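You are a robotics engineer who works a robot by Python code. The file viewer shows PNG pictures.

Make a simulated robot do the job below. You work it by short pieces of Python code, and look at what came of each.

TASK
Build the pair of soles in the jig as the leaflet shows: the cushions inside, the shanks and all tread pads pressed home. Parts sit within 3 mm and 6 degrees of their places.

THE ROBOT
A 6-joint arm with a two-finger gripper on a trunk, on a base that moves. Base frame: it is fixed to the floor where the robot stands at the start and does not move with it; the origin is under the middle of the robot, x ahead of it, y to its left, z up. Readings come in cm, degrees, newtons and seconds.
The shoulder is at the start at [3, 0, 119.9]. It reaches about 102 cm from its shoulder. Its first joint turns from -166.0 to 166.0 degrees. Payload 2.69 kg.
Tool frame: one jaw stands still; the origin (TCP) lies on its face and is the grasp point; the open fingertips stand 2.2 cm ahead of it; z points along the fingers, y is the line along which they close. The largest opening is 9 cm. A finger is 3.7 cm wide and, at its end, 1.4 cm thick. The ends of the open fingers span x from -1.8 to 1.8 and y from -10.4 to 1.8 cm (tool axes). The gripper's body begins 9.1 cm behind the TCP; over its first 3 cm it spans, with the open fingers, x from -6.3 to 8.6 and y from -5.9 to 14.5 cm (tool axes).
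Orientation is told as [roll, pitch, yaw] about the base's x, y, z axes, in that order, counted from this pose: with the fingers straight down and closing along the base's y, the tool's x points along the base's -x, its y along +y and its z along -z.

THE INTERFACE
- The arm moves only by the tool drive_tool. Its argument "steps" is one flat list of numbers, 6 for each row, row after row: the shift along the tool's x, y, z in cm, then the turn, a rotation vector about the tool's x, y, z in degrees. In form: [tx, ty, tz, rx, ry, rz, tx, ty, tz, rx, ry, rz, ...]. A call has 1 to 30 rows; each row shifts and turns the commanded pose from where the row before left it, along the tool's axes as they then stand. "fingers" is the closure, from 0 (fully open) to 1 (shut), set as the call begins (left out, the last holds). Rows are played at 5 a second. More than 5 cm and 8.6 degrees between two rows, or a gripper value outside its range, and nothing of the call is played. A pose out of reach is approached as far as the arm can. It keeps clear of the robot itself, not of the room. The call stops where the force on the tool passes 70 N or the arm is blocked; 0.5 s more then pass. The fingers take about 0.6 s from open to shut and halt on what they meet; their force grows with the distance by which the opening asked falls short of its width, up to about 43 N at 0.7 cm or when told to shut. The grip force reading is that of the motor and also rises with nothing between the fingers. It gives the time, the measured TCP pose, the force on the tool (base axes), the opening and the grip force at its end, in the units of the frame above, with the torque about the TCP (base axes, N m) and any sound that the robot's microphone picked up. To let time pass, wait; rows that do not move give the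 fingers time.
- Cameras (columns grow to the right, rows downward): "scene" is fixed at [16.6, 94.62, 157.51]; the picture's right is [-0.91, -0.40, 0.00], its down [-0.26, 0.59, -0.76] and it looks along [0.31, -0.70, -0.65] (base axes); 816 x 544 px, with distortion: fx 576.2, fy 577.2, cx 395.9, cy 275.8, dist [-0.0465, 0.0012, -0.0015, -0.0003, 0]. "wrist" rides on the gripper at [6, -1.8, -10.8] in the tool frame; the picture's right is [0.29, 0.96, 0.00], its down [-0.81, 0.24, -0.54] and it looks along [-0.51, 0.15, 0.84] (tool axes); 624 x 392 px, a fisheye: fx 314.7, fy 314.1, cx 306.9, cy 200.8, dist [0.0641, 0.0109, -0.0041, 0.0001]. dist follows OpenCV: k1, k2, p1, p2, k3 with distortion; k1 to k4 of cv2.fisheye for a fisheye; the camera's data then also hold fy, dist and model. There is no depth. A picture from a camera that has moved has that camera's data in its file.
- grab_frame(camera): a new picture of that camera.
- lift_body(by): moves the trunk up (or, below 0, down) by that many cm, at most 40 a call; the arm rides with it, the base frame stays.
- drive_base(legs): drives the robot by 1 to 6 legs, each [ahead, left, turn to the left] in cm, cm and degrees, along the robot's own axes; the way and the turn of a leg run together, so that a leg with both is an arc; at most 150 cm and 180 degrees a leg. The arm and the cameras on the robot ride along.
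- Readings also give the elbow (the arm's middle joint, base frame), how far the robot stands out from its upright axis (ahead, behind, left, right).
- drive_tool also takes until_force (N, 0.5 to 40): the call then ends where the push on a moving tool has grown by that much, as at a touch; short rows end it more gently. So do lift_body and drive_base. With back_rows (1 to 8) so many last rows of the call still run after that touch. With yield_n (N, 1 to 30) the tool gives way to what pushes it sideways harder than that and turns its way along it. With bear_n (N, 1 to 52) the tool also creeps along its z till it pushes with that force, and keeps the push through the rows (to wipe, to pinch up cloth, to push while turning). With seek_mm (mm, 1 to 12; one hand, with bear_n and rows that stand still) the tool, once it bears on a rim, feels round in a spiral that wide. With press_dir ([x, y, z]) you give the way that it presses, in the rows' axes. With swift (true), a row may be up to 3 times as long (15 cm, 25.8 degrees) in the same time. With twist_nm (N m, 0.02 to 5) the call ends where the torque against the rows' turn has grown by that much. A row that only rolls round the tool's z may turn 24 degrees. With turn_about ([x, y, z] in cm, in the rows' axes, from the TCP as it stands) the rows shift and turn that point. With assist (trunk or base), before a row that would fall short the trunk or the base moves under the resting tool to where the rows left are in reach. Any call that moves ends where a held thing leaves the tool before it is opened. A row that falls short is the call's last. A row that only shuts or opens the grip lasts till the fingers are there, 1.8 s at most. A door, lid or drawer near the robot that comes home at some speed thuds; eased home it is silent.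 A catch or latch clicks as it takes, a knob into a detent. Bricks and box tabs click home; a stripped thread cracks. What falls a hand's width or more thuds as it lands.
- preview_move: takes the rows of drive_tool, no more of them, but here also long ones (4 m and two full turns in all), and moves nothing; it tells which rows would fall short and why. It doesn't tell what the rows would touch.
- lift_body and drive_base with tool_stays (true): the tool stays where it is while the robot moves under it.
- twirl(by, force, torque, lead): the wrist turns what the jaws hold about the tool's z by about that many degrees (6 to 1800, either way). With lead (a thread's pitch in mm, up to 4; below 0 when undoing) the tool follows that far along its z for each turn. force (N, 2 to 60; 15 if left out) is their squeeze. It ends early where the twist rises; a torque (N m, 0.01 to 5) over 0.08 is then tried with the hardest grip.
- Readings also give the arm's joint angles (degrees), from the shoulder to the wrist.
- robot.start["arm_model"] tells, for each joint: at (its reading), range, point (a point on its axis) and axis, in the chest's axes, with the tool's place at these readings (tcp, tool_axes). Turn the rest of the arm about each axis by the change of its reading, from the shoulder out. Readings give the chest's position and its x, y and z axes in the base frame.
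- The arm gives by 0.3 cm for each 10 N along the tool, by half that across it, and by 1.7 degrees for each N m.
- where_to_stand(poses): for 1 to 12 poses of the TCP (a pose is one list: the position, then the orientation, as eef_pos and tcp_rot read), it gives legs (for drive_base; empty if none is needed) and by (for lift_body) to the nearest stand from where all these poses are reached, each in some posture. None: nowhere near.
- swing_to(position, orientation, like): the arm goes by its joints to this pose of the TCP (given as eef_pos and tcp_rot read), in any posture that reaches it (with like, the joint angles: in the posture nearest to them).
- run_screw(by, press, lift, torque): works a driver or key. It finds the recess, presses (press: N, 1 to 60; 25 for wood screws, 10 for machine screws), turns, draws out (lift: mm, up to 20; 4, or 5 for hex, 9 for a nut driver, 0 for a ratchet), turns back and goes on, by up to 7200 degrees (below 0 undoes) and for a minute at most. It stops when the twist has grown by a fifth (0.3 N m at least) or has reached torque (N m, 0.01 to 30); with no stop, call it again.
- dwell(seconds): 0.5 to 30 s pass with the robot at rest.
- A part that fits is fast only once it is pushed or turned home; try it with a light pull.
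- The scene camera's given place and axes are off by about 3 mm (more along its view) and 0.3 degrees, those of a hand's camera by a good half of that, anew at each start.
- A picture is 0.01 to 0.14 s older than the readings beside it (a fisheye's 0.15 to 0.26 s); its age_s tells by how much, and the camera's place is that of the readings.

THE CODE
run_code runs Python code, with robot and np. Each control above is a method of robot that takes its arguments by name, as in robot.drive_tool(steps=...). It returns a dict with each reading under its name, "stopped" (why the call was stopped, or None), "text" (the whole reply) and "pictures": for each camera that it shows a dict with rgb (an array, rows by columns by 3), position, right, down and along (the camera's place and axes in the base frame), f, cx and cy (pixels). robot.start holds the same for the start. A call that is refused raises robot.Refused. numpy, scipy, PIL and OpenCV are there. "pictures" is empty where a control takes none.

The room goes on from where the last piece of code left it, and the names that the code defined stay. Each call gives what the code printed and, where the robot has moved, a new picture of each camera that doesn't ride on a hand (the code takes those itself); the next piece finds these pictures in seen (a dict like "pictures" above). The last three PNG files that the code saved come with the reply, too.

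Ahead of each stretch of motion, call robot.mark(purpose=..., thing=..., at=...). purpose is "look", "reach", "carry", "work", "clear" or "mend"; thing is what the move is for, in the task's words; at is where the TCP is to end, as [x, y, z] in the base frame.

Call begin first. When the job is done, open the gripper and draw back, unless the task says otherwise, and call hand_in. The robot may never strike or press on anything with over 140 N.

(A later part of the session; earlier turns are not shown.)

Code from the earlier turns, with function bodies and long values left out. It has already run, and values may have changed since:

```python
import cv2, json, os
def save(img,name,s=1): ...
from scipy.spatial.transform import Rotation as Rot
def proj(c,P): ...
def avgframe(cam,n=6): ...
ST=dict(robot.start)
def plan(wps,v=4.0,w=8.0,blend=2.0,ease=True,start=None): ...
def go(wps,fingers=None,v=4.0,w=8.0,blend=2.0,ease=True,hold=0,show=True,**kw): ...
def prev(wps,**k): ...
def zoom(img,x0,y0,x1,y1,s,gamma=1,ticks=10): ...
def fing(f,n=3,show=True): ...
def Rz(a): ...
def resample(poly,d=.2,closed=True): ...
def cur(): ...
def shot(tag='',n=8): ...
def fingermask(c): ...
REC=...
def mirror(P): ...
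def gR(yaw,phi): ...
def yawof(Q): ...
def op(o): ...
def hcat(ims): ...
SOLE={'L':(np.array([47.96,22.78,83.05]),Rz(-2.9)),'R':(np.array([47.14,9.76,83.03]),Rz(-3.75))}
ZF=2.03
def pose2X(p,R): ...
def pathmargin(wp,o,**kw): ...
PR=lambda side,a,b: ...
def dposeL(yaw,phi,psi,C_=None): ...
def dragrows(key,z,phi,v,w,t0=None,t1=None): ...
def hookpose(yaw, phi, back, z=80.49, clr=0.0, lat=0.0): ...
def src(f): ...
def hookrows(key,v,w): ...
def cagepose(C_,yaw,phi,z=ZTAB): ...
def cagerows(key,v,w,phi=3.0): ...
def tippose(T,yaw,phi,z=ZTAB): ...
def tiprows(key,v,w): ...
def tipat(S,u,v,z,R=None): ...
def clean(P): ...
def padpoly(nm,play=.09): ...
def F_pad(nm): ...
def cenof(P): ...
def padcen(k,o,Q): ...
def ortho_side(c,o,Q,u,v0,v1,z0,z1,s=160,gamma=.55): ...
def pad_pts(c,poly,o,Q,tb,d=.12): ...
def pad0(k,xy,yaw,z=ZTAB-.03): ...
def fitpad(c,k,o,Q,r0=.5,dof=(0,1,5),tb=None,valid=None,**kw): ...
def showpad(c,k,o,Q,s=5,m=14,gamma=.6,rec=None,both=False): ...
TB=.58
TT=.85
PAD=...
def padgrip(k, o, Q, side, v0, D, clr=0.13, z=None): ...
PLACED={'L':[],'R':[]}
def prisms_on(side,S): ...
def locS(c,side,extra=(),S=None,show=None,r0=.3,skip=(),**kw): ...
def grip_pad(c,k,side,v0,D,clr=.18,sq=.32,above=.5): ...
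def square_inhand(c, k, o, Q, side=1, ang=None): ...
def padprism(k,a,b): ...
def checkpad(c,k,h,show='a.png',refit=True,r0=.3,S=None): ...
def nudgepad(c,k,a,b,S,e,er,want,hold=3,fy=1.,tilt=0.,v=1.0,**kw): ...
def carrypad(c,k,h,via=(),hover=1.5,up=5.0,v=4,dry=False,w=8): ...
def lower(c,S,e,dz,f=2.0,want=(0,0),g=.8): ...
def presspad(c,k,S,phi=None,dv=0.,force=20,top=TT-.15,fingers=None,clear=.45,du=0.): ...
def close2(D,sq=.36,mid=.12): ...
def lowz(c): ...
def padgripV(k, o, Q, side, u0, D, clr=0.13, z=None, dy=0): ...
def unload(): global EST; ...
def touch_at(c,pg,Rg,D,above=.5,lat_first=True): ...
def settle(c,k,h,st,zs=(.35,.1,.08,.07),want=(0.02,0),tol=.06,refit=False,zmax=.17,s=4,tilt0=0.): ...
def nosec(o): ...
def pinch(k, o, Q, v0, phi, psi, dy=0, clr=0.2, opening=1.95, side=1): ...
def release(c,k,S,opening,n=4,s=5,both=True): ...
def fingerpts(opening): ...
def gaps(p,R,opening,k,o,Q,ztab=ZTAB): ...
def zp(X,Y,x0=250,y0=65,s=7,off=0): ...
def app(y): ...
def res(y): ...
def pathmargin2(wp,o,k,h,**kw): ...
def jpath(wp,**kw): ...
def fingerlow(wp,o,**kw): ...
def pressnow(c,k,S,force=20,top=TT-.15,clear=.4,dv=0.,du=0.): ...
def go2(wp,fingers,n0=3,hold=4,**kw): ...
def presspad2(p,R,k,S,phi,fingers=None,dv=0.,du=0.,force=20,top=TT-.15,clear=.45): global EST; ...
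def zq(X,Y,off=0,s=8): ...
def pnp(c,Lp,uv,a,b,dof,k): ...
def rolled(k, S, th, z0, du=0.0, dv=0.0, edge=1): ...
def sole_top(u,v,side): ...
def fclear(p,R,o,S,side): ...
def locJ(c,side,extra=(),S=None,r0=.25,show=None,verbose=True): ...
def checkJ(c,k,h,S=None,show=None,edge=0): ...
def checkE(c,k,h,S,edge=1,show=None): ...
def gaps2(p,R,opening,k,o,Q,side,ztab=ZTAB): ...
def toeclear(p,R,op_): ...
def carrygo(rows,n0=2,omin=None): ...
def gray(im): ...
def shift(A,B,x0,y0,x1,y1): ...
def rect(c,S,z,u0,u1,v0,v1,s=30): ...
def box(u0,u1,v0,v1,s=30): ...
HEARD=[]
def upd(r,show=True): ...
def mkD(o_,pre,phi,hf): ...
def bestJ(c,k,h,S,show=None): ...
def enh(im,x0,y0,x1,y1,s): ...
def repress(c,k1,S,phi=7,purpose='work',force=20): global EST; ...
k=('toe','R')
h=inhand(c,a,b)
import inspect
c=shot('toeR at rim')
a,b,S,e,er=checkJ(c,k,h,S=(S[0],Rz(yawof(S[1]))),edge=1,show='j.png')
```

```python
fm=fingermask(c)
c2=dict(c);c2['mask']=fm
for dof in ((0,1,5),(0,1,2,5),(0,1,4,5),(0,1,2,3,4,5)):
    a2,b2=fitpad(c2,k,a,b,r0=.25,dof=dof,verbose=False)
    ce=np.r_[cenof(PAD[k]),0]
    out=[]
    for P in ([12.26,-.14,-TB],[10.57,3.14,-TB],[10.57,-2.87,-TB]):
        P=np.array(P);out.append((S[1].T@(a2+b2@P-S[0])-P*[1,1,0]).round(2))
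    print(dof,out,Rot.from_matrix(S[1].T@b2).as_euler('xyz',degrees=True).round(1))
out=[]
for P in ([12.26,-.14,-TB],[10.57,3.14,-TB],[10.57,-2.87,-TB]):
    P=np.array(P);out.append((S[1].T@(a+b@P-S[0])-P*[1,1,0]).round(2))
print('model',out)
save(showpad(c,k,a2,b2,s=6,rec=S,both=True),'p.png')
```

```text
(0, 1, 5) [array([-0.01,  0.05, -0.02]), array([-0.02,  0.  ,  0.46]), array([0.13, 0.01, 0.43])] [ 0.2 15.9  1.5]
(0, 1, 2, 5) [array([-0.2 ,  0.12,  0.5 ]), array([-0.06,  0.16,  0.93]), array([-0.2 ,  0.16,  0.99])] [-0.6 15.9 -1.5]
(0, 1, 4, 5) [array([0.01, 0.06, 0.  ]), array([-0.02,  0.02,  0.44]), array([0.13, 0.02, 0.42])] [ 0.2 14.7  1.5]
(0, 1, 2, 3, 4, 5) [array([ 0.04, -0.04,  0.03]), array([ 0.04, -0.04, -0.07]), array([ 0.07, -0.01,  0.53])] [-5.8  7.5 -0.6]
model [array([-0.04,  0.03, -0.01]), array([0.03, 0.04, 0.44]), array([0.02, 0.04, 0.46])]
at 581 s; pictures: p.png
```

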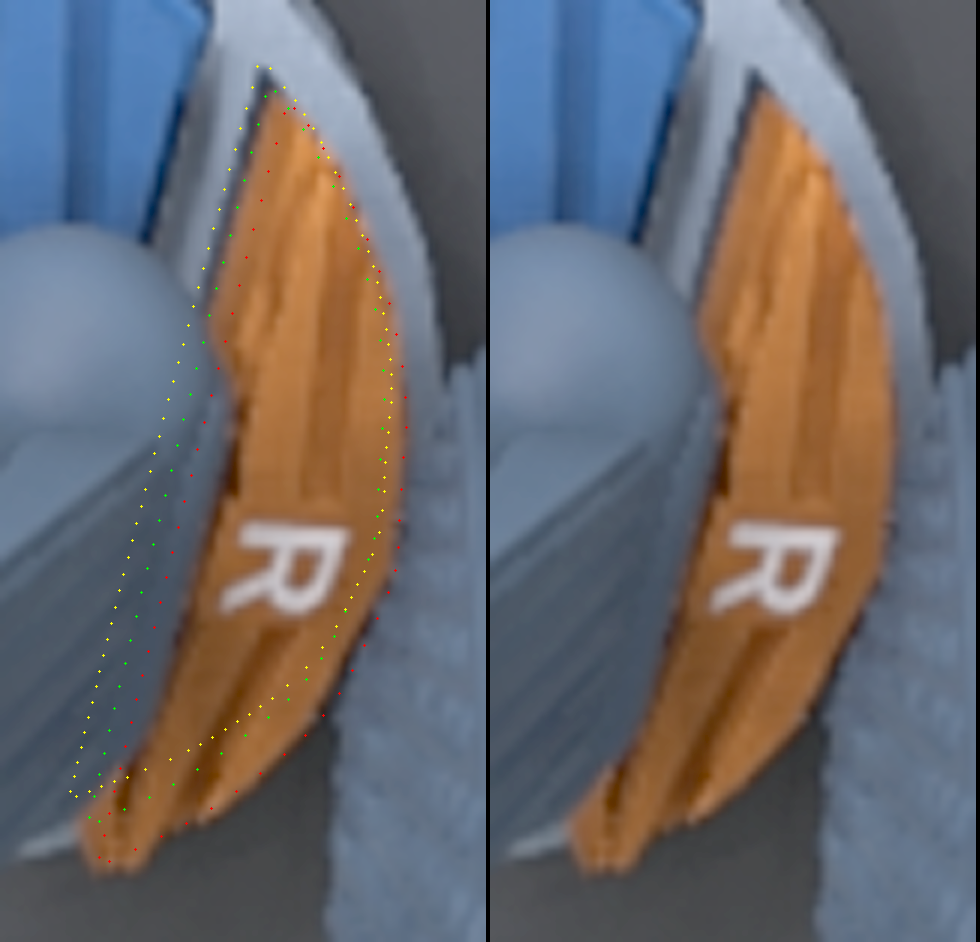

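```python
p,R=cur()
robot.mark(purpose='clear',thing='R toe tread pad',at=[float(x) for x in (p+[0,0,1.1]).round(1)])
r=fing(op(1.68),4)
c=shot('toeR released')
a0,b0=S[0]+S[1]@[0,0,TB-.15],S[1]
S=locJ(c,'R',padprism(k,a0,b0),S=(S[0],Rz(yawof(S[1]))))
a0,b0=S[0]+S[1]@[0,0,TB-.15],S[1]
save(showpad(c,k,a0,b0,s=6,rec=S,both=True),'p.png');print(HEARD[-3:])
```

```text
t 581.5 pos [59.17, 9.12, 85.17] rot [7.2, -0.5, -94.0] F [-0.6, 0.0, 2.1] M [0.0, 0.05, -0.01] open 1.7 grip 0.2 | stop: 
    ['mean force: [0.39, -0.14, 2.62]']
joint [46.966  9.888 82.975] [-0.   -0.01 -3.73] n 36 61 med 0.008 grow -0.004
[(559.2, ['heard: snap'])]
at 582 s; pictures: scene, p.png
```

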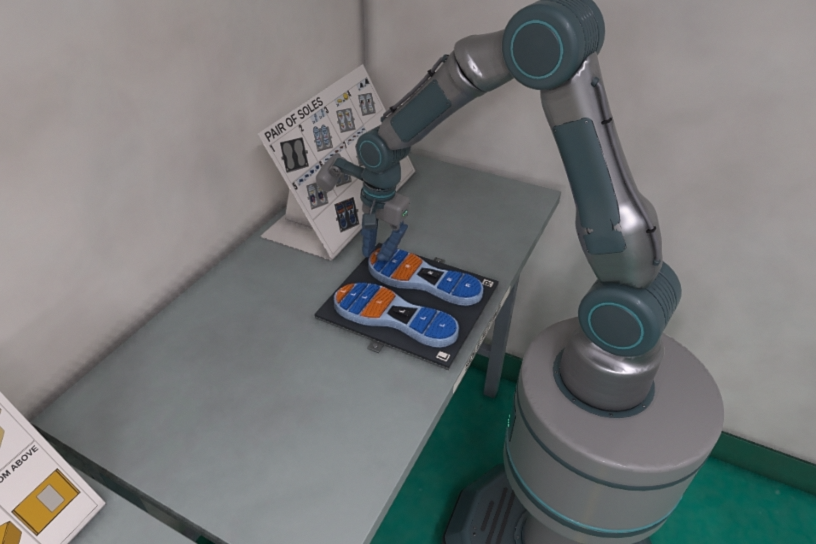

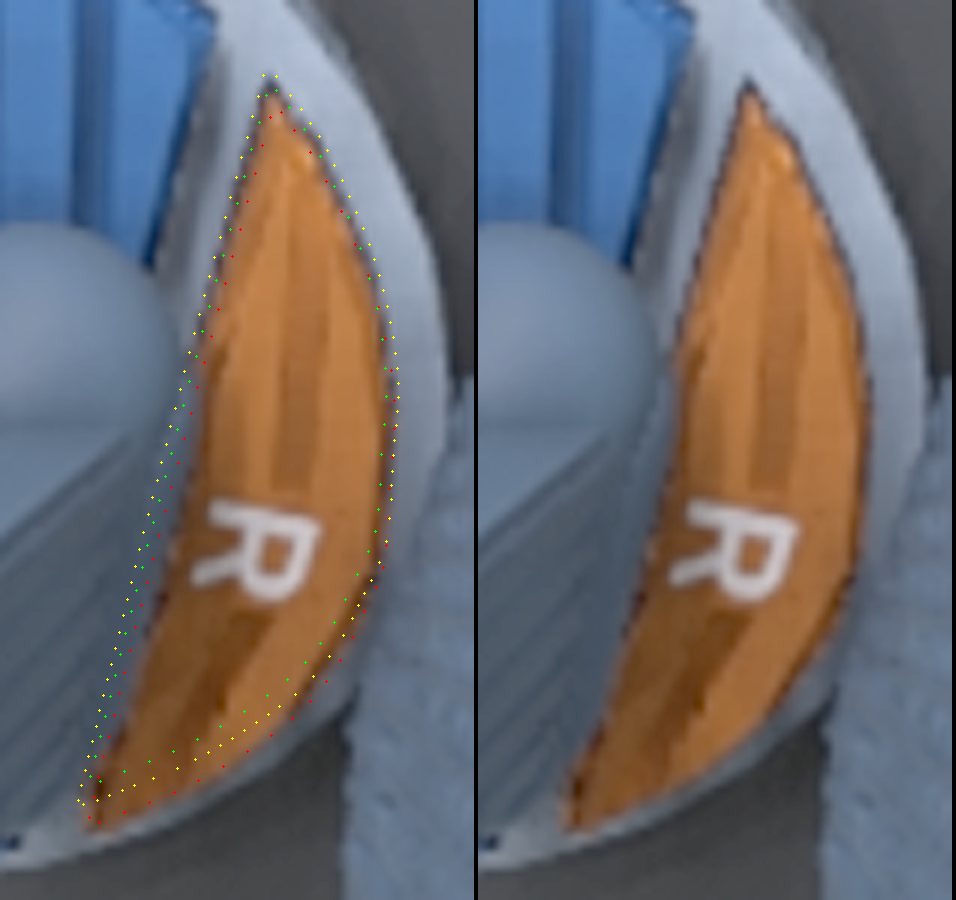

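```python
p,R=cur();X=pose2X(p,R);print(X);ce=cenof(PAD[k]);print(ce,TT,TB,ZF)
for phi in (7,5,4,2,0):
    Rp=gR(X[3],phi);tgt=S[0]+S[1]@[ce[0]-.1,ce[1],.47]-Rp@[0,.05,ZF]
    print(phi,tgt.round(2),fclear(tgt,Rp,1.7,S,'R'))
```

```text
[ 59.135   9.083  85.132 -93.996   7.166   0.486]
[11.247  0.049] 0.85 0.58 2.03
7 [57.8   9.23 85.45] [0.46 0.34]
5 [57.87  9.23 85.46] [0.47 0.43]
4 [57.9   9.23 85.47] [0.47 0.47]
2 [57.97  9.22 85.47] [0.47 0.56]
0 [58.04  9.22 85.48] [0.47 0.65]
at 582 s; pictures: none, as the robot has not moved
```

```python
unload();p,R=cur()
Rp=gR(X[3],2.5);hov=S[0]+S[1]@[ce[0]-.1,ce[1],TT-.15+.45]-Rp@[0,.05,ZF]
zt=hov[2]+.05
wp=[(np.r_[p[:2],zt],R),(np.r_[hov[:2],zt],Rp)]
print(hov,pathmargin(wp,1.7,v=1.0,w=5,blend=.2))
robot.mark(purpose='reach',thing='R toe tread pad',at=[float(x) for x in hov.round(1)])
r=go(wp,v=1.0,w=5,blend=.2,hold=3)
c=shot('toeR hover')
a0,b0=S[0]+S[1]@[0,0,TB-.15],S[1]
S=locJ(c,'R',padprism(k,a0,b0),S=(S[0],Rz(yawof(S[1]))),show='j.png')
print('tip',(S[1].T@(c['p']+c['R']@[0,0,ZF]-S[0])).round(2),fclear(c['p'],c['R'],1.7,S,'R'),HEARD[-2:])
```

```text
[57.954  9.222 86.152] [3.  3.4 3.3 3.3]
t 583.0 pos [58.1, 9.11, 86.32] rot [2.6, -0.4, -93.9] F [-0.1, 0.2, -0.8] M [-0.01, -0.02, 0.0] open 1.7 grip 0.1 | stop: 
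    ['mean force: [-0.49, 0.17, 0.1]']
joint [47.02   9.838 83.03 ] [-0.44 -0.3  -3.64] n 43 88 med 0.012 grow 0.001
tip [11.16 -0.03  1.23] [1.23 1.31] [(559.2, ['heard: snap'])]
at 583 s; pictures: scene, j.png
```

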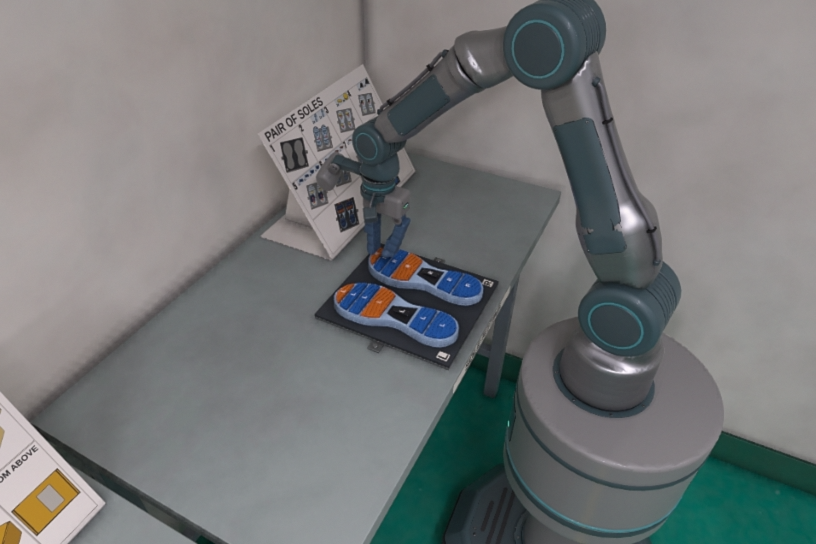

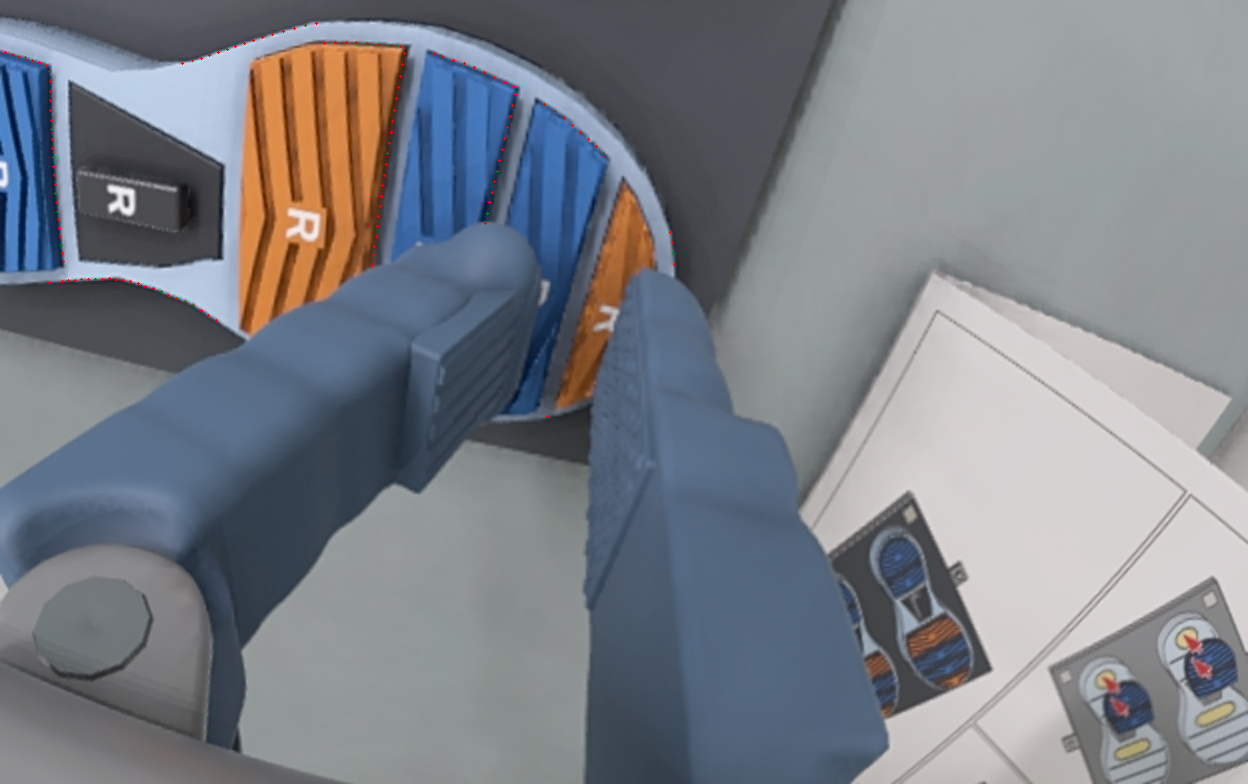

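```python
S=(S[0],Rz(yawof(S[1])))
c,ok=pressnow(c,k,S,du=-.1,clear=.35)
print(ok,HEARD[-3:])
save(zoom(c['rgb'],0,0,624,392,2,.75,0),'j.png')
```

```text
t 583.5 pos [58.04, 9.3, 85.99] rot [2.6, -0.4, -94.0] F [-0.1, -0.2, 0.7] M [0.01, -0.01, -0.01] open 1.7 grip 0.2 | stop: 
t 585.1 pos [58.0, 9.28, 85.54] rot [2.5, -0.3, -93.9] F [-5.2, 0.9, 20.2] M [0.09, 0.07, 0.01] open 1.7 grip 0.0 | stop: 
    ['mean force: [-3.38, 0.92, 14.93]', 'heard: snap']
   tip in sole frame [11.05  0.12  0.48] SNAP
True [(559.2, ['heard: snap']), (585.1, ['heard: snap'])]
at 585 s; pictures: scene, j.png
```

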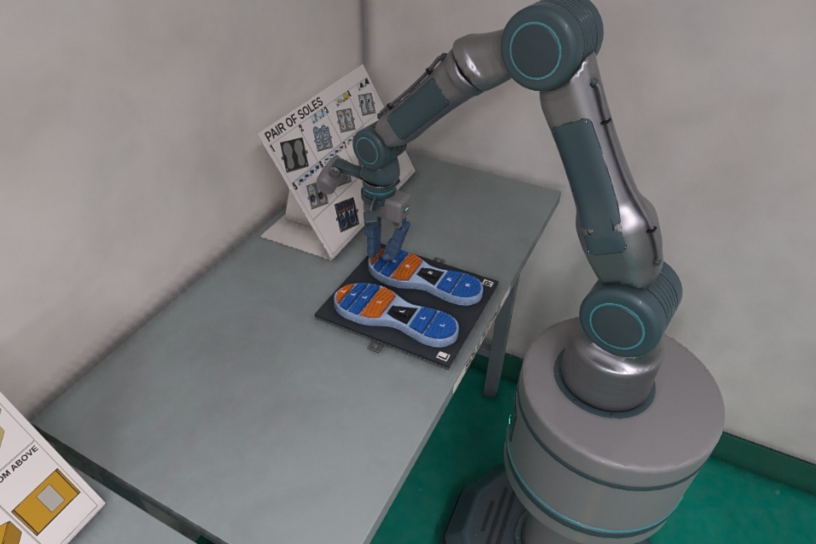

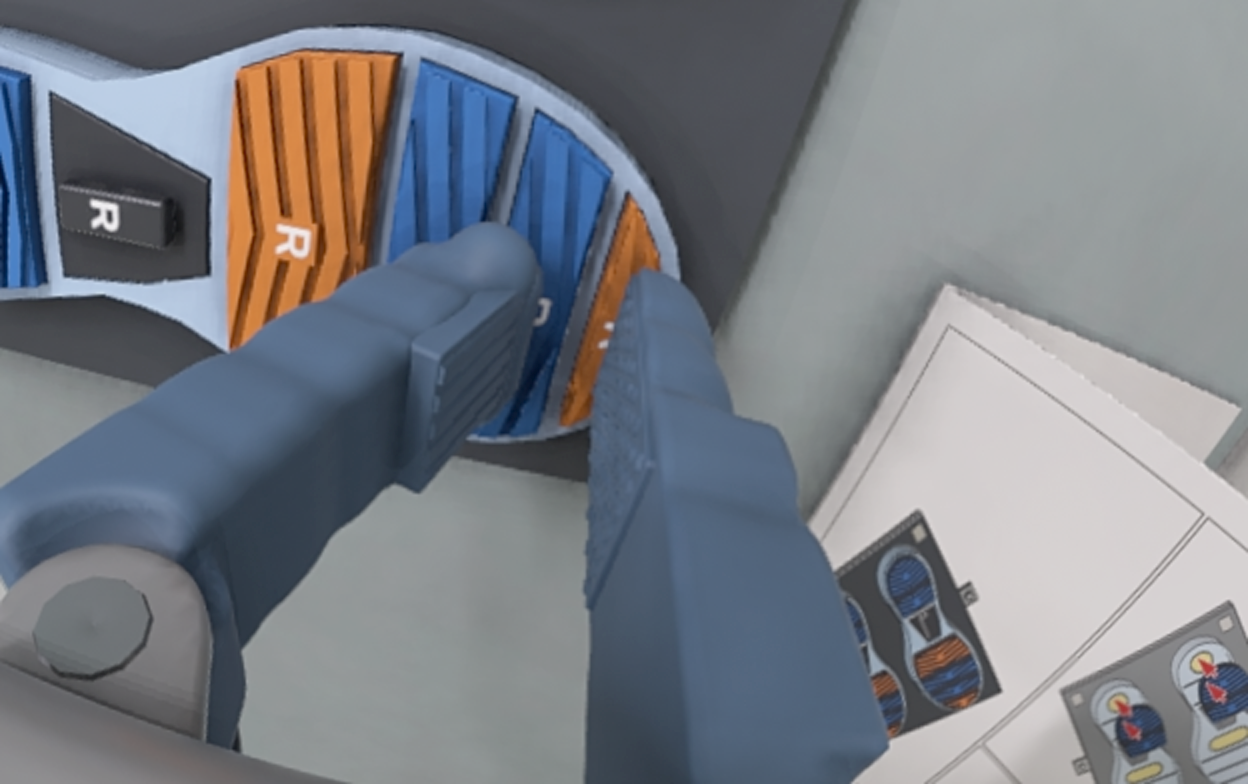

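```python
PLACED['R'].append('toe')
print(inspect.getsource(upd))
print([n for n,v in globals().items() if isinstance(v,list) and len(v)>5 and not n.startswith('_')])
unload();p,R=cur()
for tgt in ([48,21,100],[47,20,102],[46,21,101]):
    wp=[(p+[0,0,3.5],R),(np.array(tgt,float),gR(X[3],0))]
    print(tgt,pathmargin(wp,9.0,v=3.0,w=5,blend=1.5))
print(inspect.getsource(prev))
```

```text
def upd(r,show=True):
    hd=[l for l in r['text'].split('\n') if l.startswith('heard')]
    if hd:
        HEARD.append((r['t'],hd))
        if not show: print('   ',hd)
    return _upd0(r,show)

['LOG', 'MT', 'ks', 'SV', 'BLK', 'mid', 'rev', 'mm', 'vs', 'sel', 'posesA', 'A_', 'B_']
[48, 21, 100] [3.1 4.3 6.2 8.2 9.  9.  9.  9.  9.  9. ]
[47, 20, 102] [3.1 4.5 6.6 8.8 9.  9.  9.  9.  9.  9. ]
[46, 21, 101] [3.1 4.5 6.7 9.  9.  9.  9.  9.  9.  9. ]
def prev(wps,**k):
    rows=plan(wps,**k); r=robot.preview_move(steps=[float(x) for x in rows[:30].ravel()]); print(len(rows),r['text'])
at 585 s; pictures: none, as the robot has not moved
```

```python
tgt=np.array([46.,21,101])
wp=[(p+[0,0,3.5],R),(tgt,gR(X[3],0))]
prev(wp,v=3.0,w=5,blend=1.5)
print(plan(wp,v=3.0,w=5,blend=1.5).round(2))
```

```text
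10 every row is in reach
[[-0.    0.04 -0.93  0.   -0.    0.  ]
 [ 0.22 -0.16 -2.44  0.05  0.01  0.  ]
 [ 1.29 -1.44 -1.96  0.3   0.03  0.01]
 [ 1.5  -1.7  -1.81  0.34  0.04  0.01]
 [ 1.5  -1.71 -1.8   0.35  0.04  0.01]
 [ 1.5  -1.72 -1.78  0.34  0.04  0.01]
 [ 1.5  -1.73 -1.77  0.35  0.04  0.01]
 [ 1.5  -1.74 -1.76  0.34  0.04  0.01]
 [ 1.35 -1.58 -1.58  0.31  0.03  0.01]
 [ 0.48 -0.57 -0.56  0.11  0.01  0.  ]]
at 585 s; pictures: scene
```

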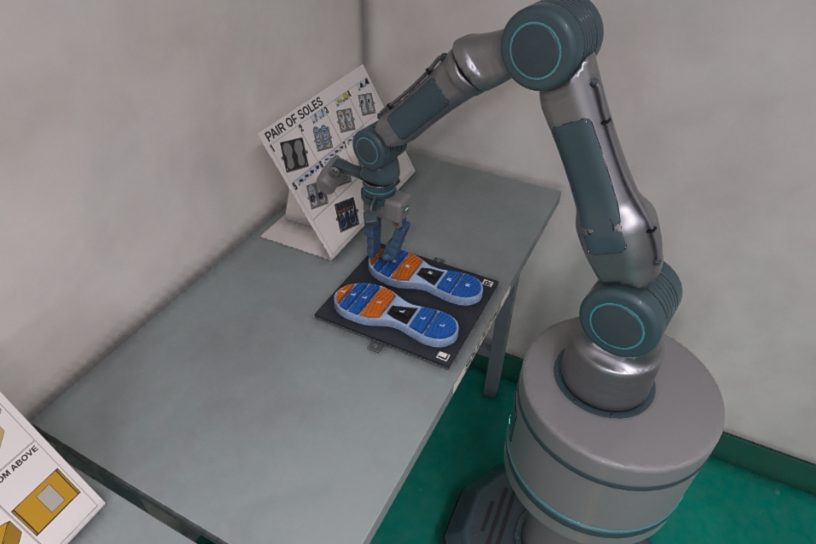

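```python
robot.mark(purpose='clear',thing='pair of soles',at=[46.,21.,101.])
r=go2(wp,fingers=0,n0=3,hold=4,v=3.0,w=5,blend=1.5)
c=shot('final')
print(HEARD)
save(zoom(c['rgb'],0,0,624,392,3,.75,0),'j.png')
sc=avgframe('scene',8)
save(zoom(sc['rgb'],300,225,520,380,6,.8,0),'s.png')
```

```text
t 589.2 pos [45.9, 20.91, 100.73] rot [0.0, 0.0, -94.0] F [0.3, 0.5, -0.2] M [0.01, -0.02, 0.0] open 9.01 grip 0.1 | stop: 
    ['mean force: [0.11, 0.3, 0.14]']
[(559.2, ['heard: snap']), (585.1, ['heard: snap'])]
at 589 s; pictures: scene, j.png, s.png
```

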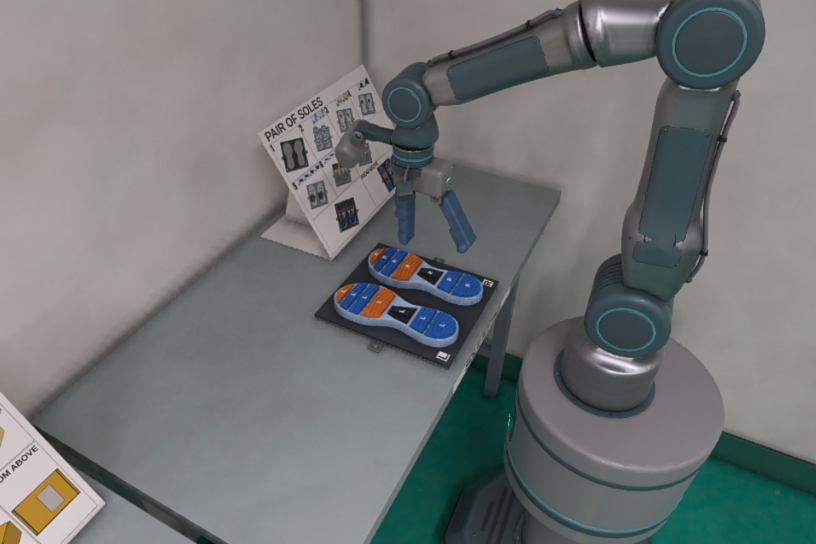

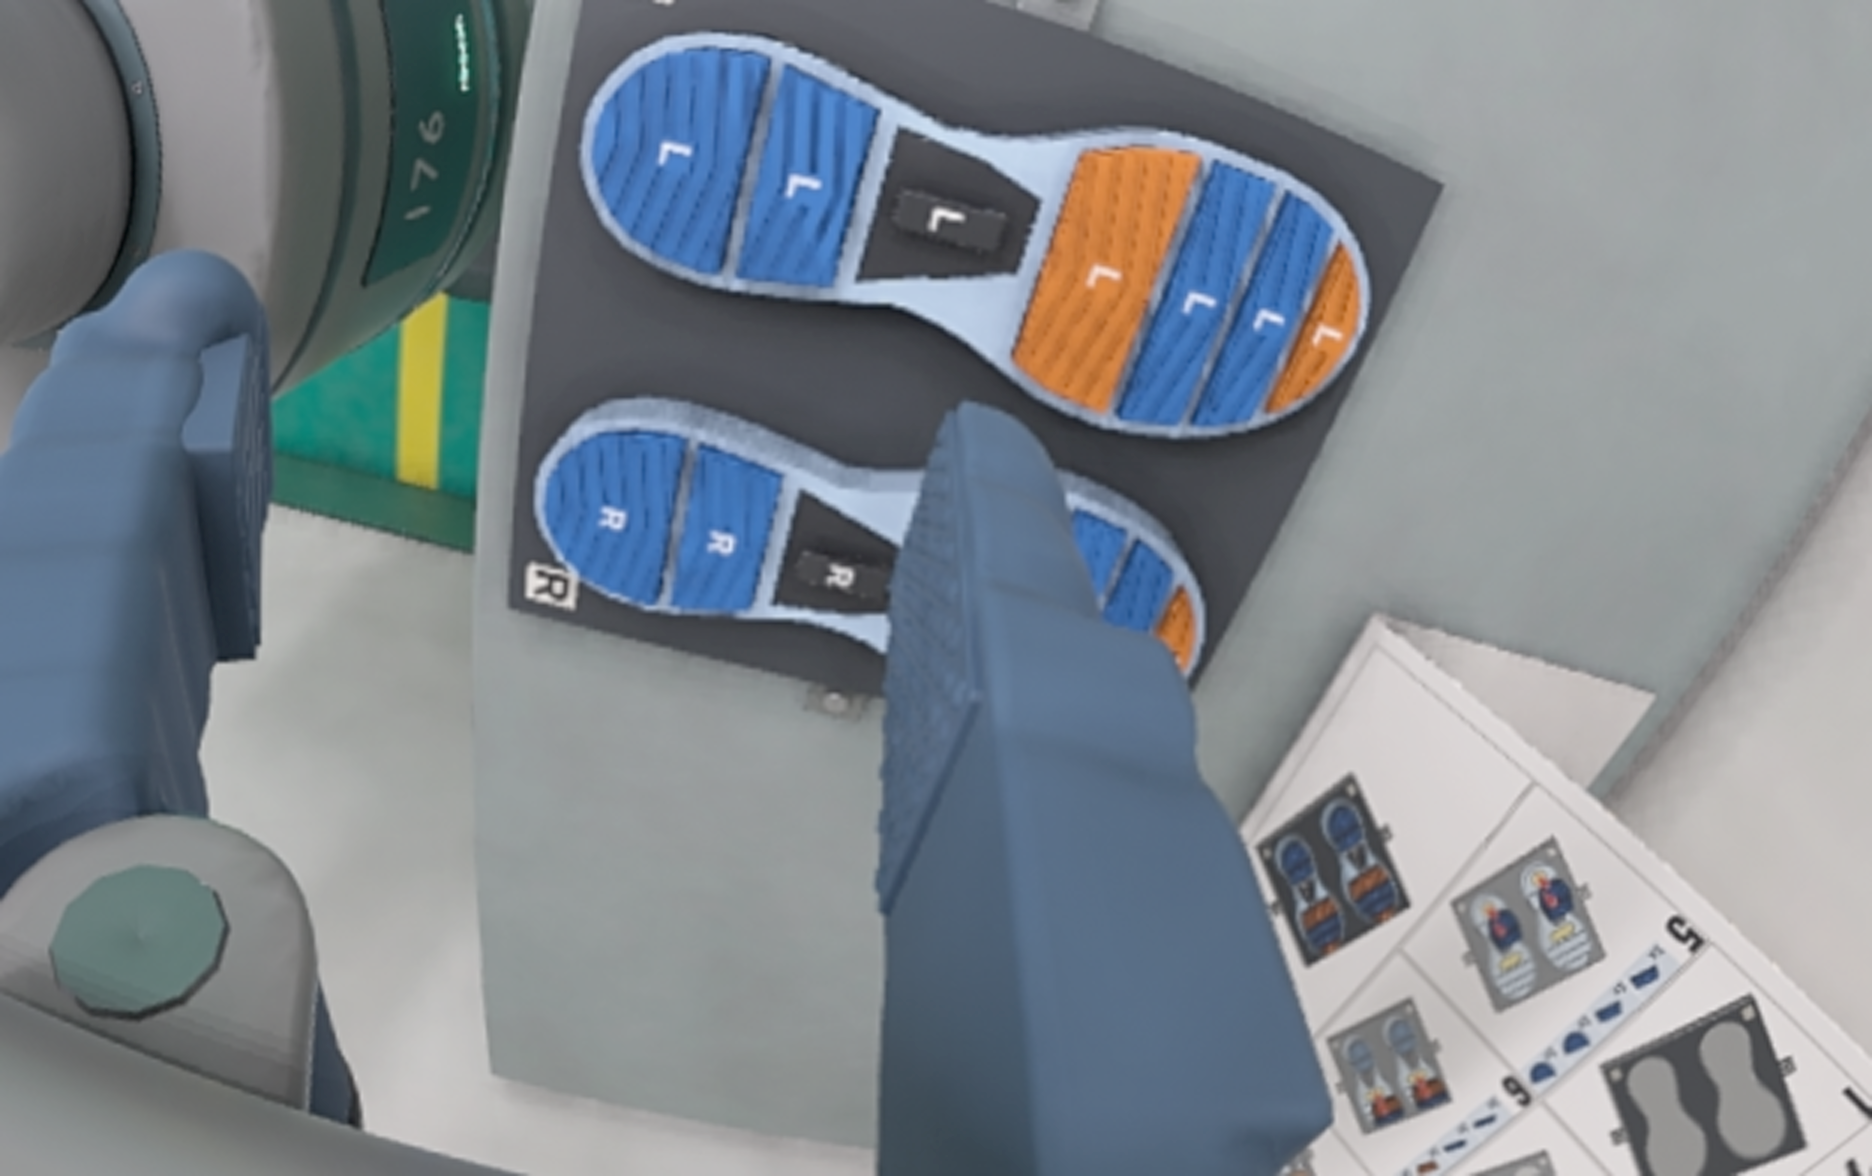

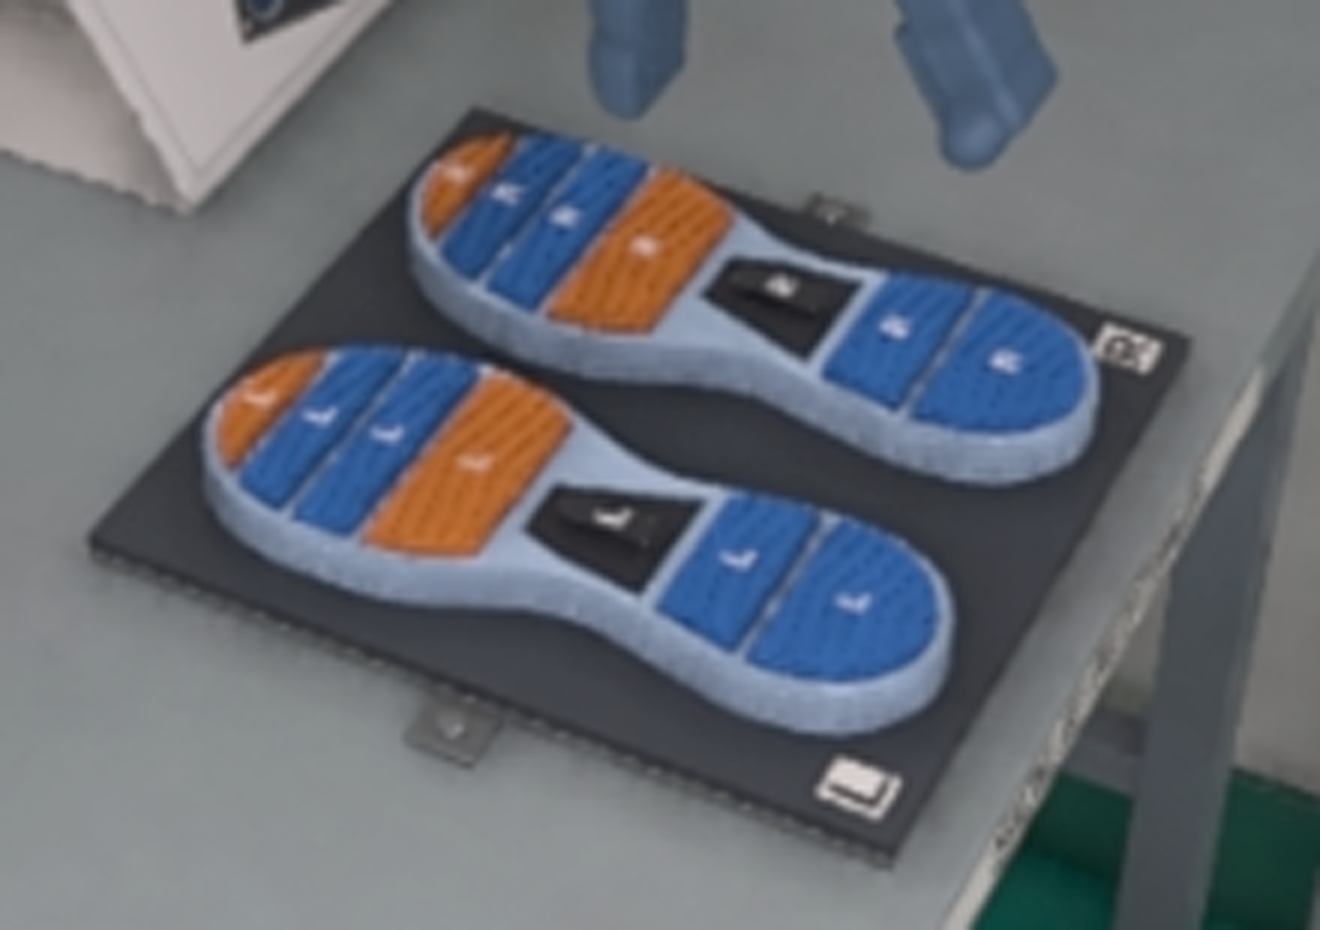

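```python
SS={}
for side in 'LR':
    S0=SOLE[side]
    Sx=locJ(c,side,(),S=(S0[0].copy(),Rz(yawof(S0[1]))),r0=.4)
    Sx=locJ(c,side,(),S=(Sx[0].copy(),Rz(yawof(Sx[1]))),r0=.25);SS[side]=Sx
    print(side,'stored',S0[0].round(2),round(yawof(S0[1]),2))
    fm=fingermask(c)
    for nm in PLACED[side]:
        kk=(nm,side);a0,b0=Sx[0]+Sx[1]@[0,0,.28],Sx[1]
        c2=dict(c);c2['mask']=fm
        try:
            a2,b2=fitpad(c2,kk,a0,b0,r0=.2,tb=.28,verbose=False,prior=np.array([.02,.02,.1,.2,.2,.005]))
            ce=np.r_[cenof(PAD[kk]),0]
            print('  ',kk,(Sx[1].T@(a2+b2@ce-(a0+b0@ce)))[:2].round(2),round(Rot.from_matrix(Sx[1].T@b2).as_euler('xyz',degrees=True)[2],1))
        except Exception as ex: print('  ',kk,'hidden',type(ex).__name__)
im=zoom(c['rgb'],170,0,490,240,5,.75,0)
for side in 'LR':
    Sx=SS[side]
    for nm in PLACED[side]:
        P,N=resample(PAD[(nm,side)],.25)
        for q in proj(c,Sx[0]+np.c_[P,np.full(len(P),.28)]@Sx[1].T): cv2.circle(im,(int(round((q[0]-170+.5)*5-.5)),int(round((q[1]+.5)*5-.5))),1,(255,255,0),-1)
save(im,'j.png')
s0=robot.start['pictures']['scene']['rgb']
save(hcat([s0,sc['rgb'].astype(np.uint8)]),'s.png')
```

```text
joint [47.606 22.943 83.201] [ 0.03  0.44 -2.85] n 34 200 med 0.015 grow 0.032
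joint [47.606 22.944 83.203] [ 0.04  0.45 -2.86] n 34 200 med 0.015 grow 0.032
L stored [48.02 22.95 83.03] -2.85
   ('hf', 'L') [0.02 0.05] 0.1
   ('heel', 'L') [0.04 0.05] -0.8
   ('s1', 'L') [-0.05  0.06] -0.2
   ('ball', 'L') [-0.    0.09] 0.3
   ('s2', 'L') [-0.01  0.04] -0.3
   ('toe', 'L') [-0.05  0.04] -0.3
joint [46.792  9.926 83.129] [ 0.06  0.81 -4.23] n 18 107 med 0.015 grow 0.011
joint [46.791  9.928 83.132] [ 0.09  0.82 -4.23] n 18 106 med 0.015 grow 0.012
R stored [47.29  9.84 83.01] -3.9
   ('hf', 'R') [-0.    0.04] 0.2
   ('heel', 'R') [0.02 0.05] 0.6
   ('ball', 'R') hidden AttributeError
   ('s1', 'R') [0.06 0.02] 1.7
   ('s2', 'R') [0.11 0.03] 2.1
   ('toe', 'R') [-0.03 -0.01] -0.5
at 589 s; pictures: j.png, s.png
```

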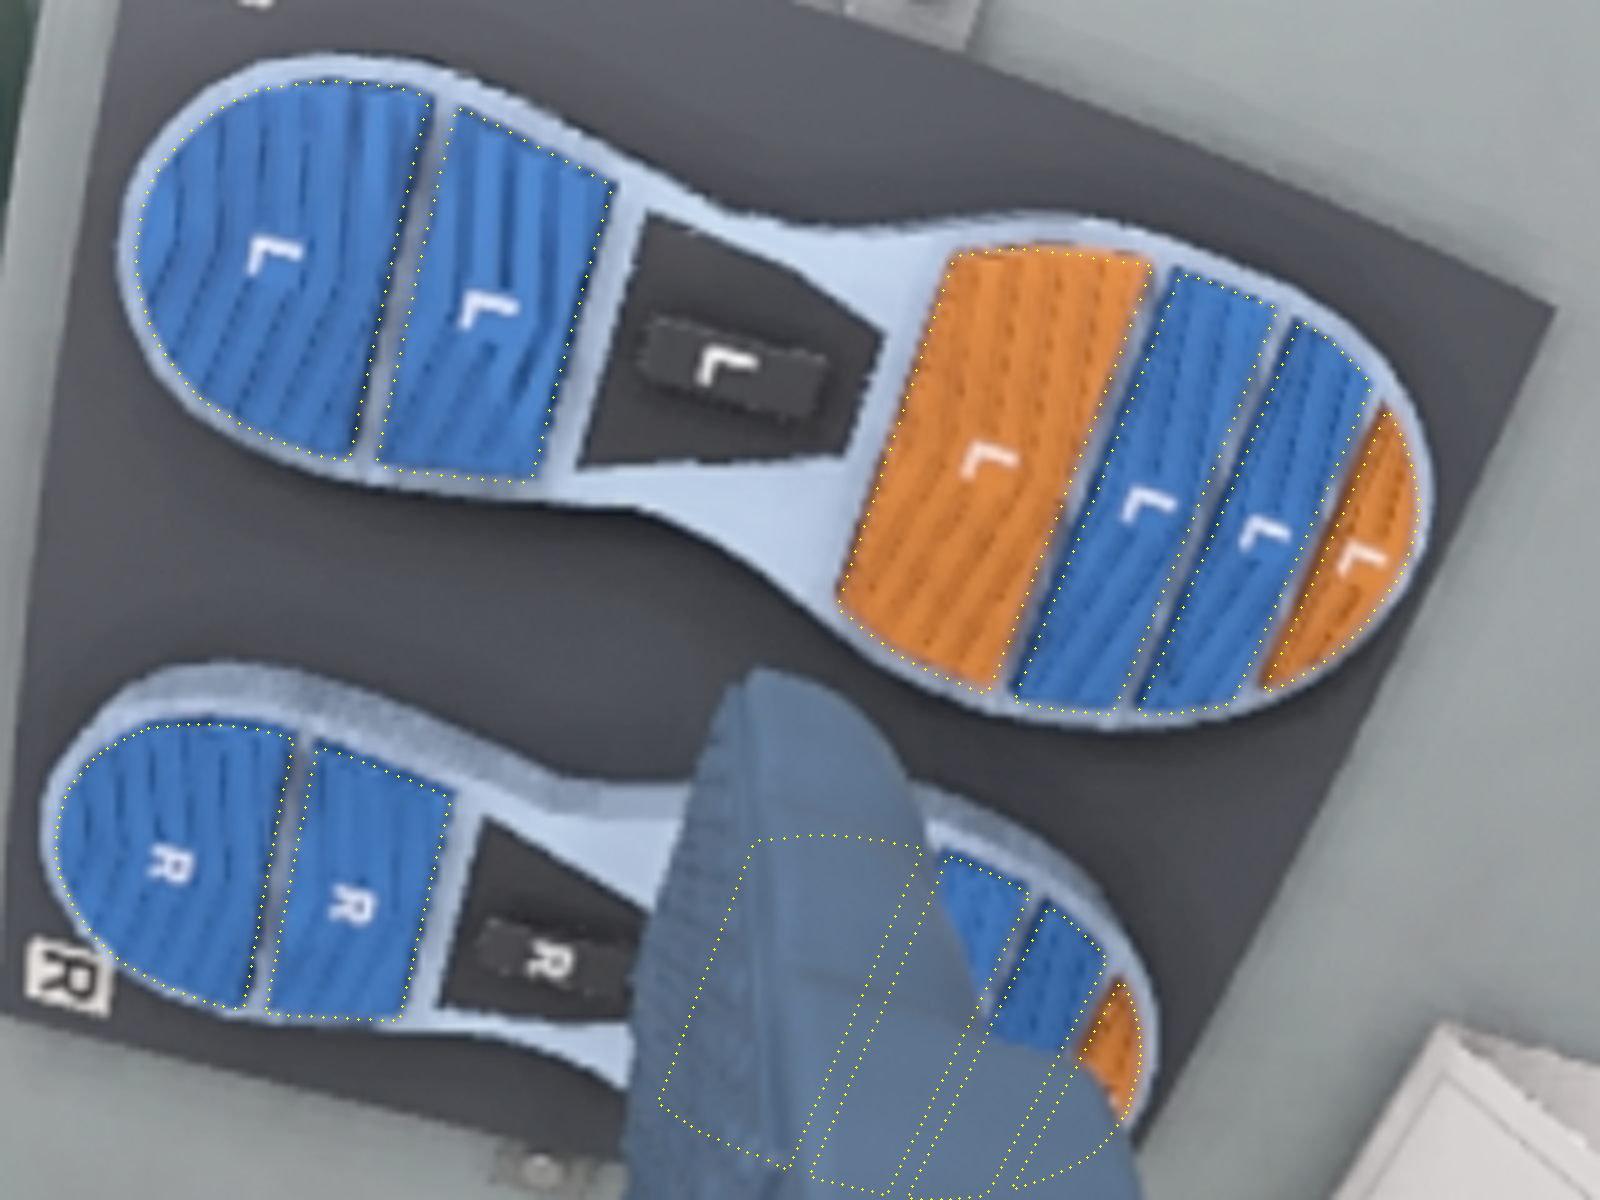

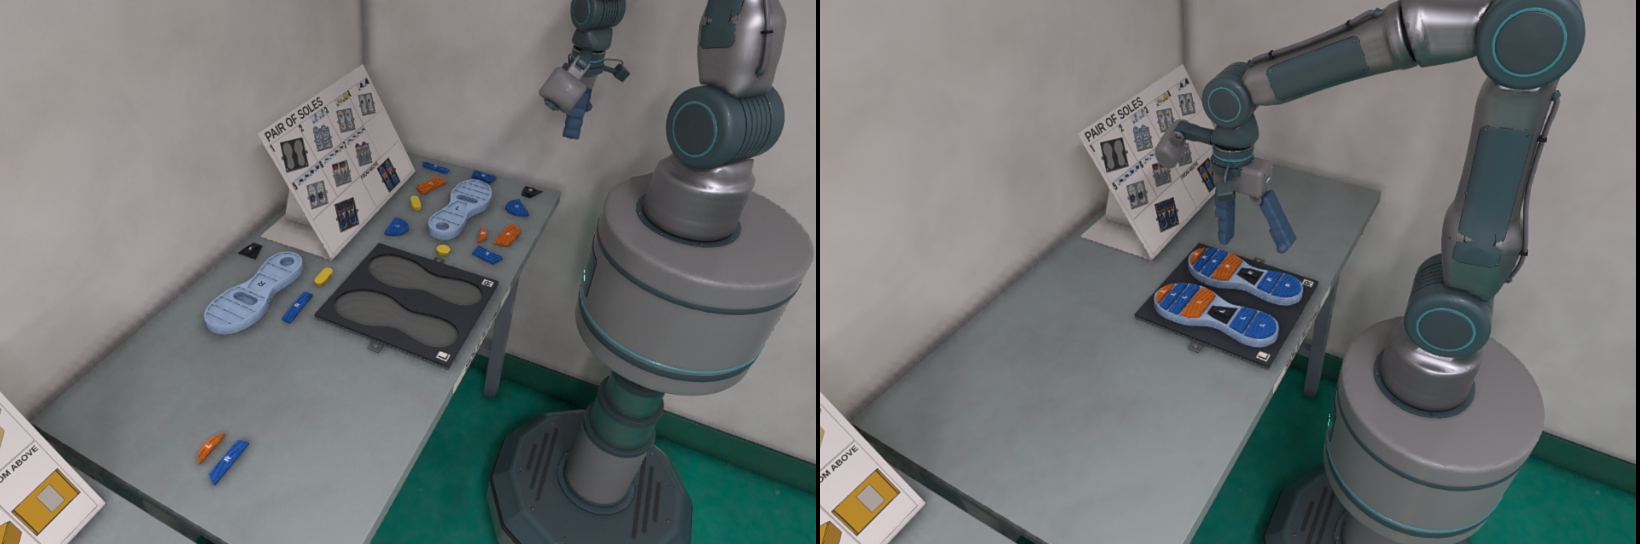

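Request:
hand_in()

```text
Handed in.
```

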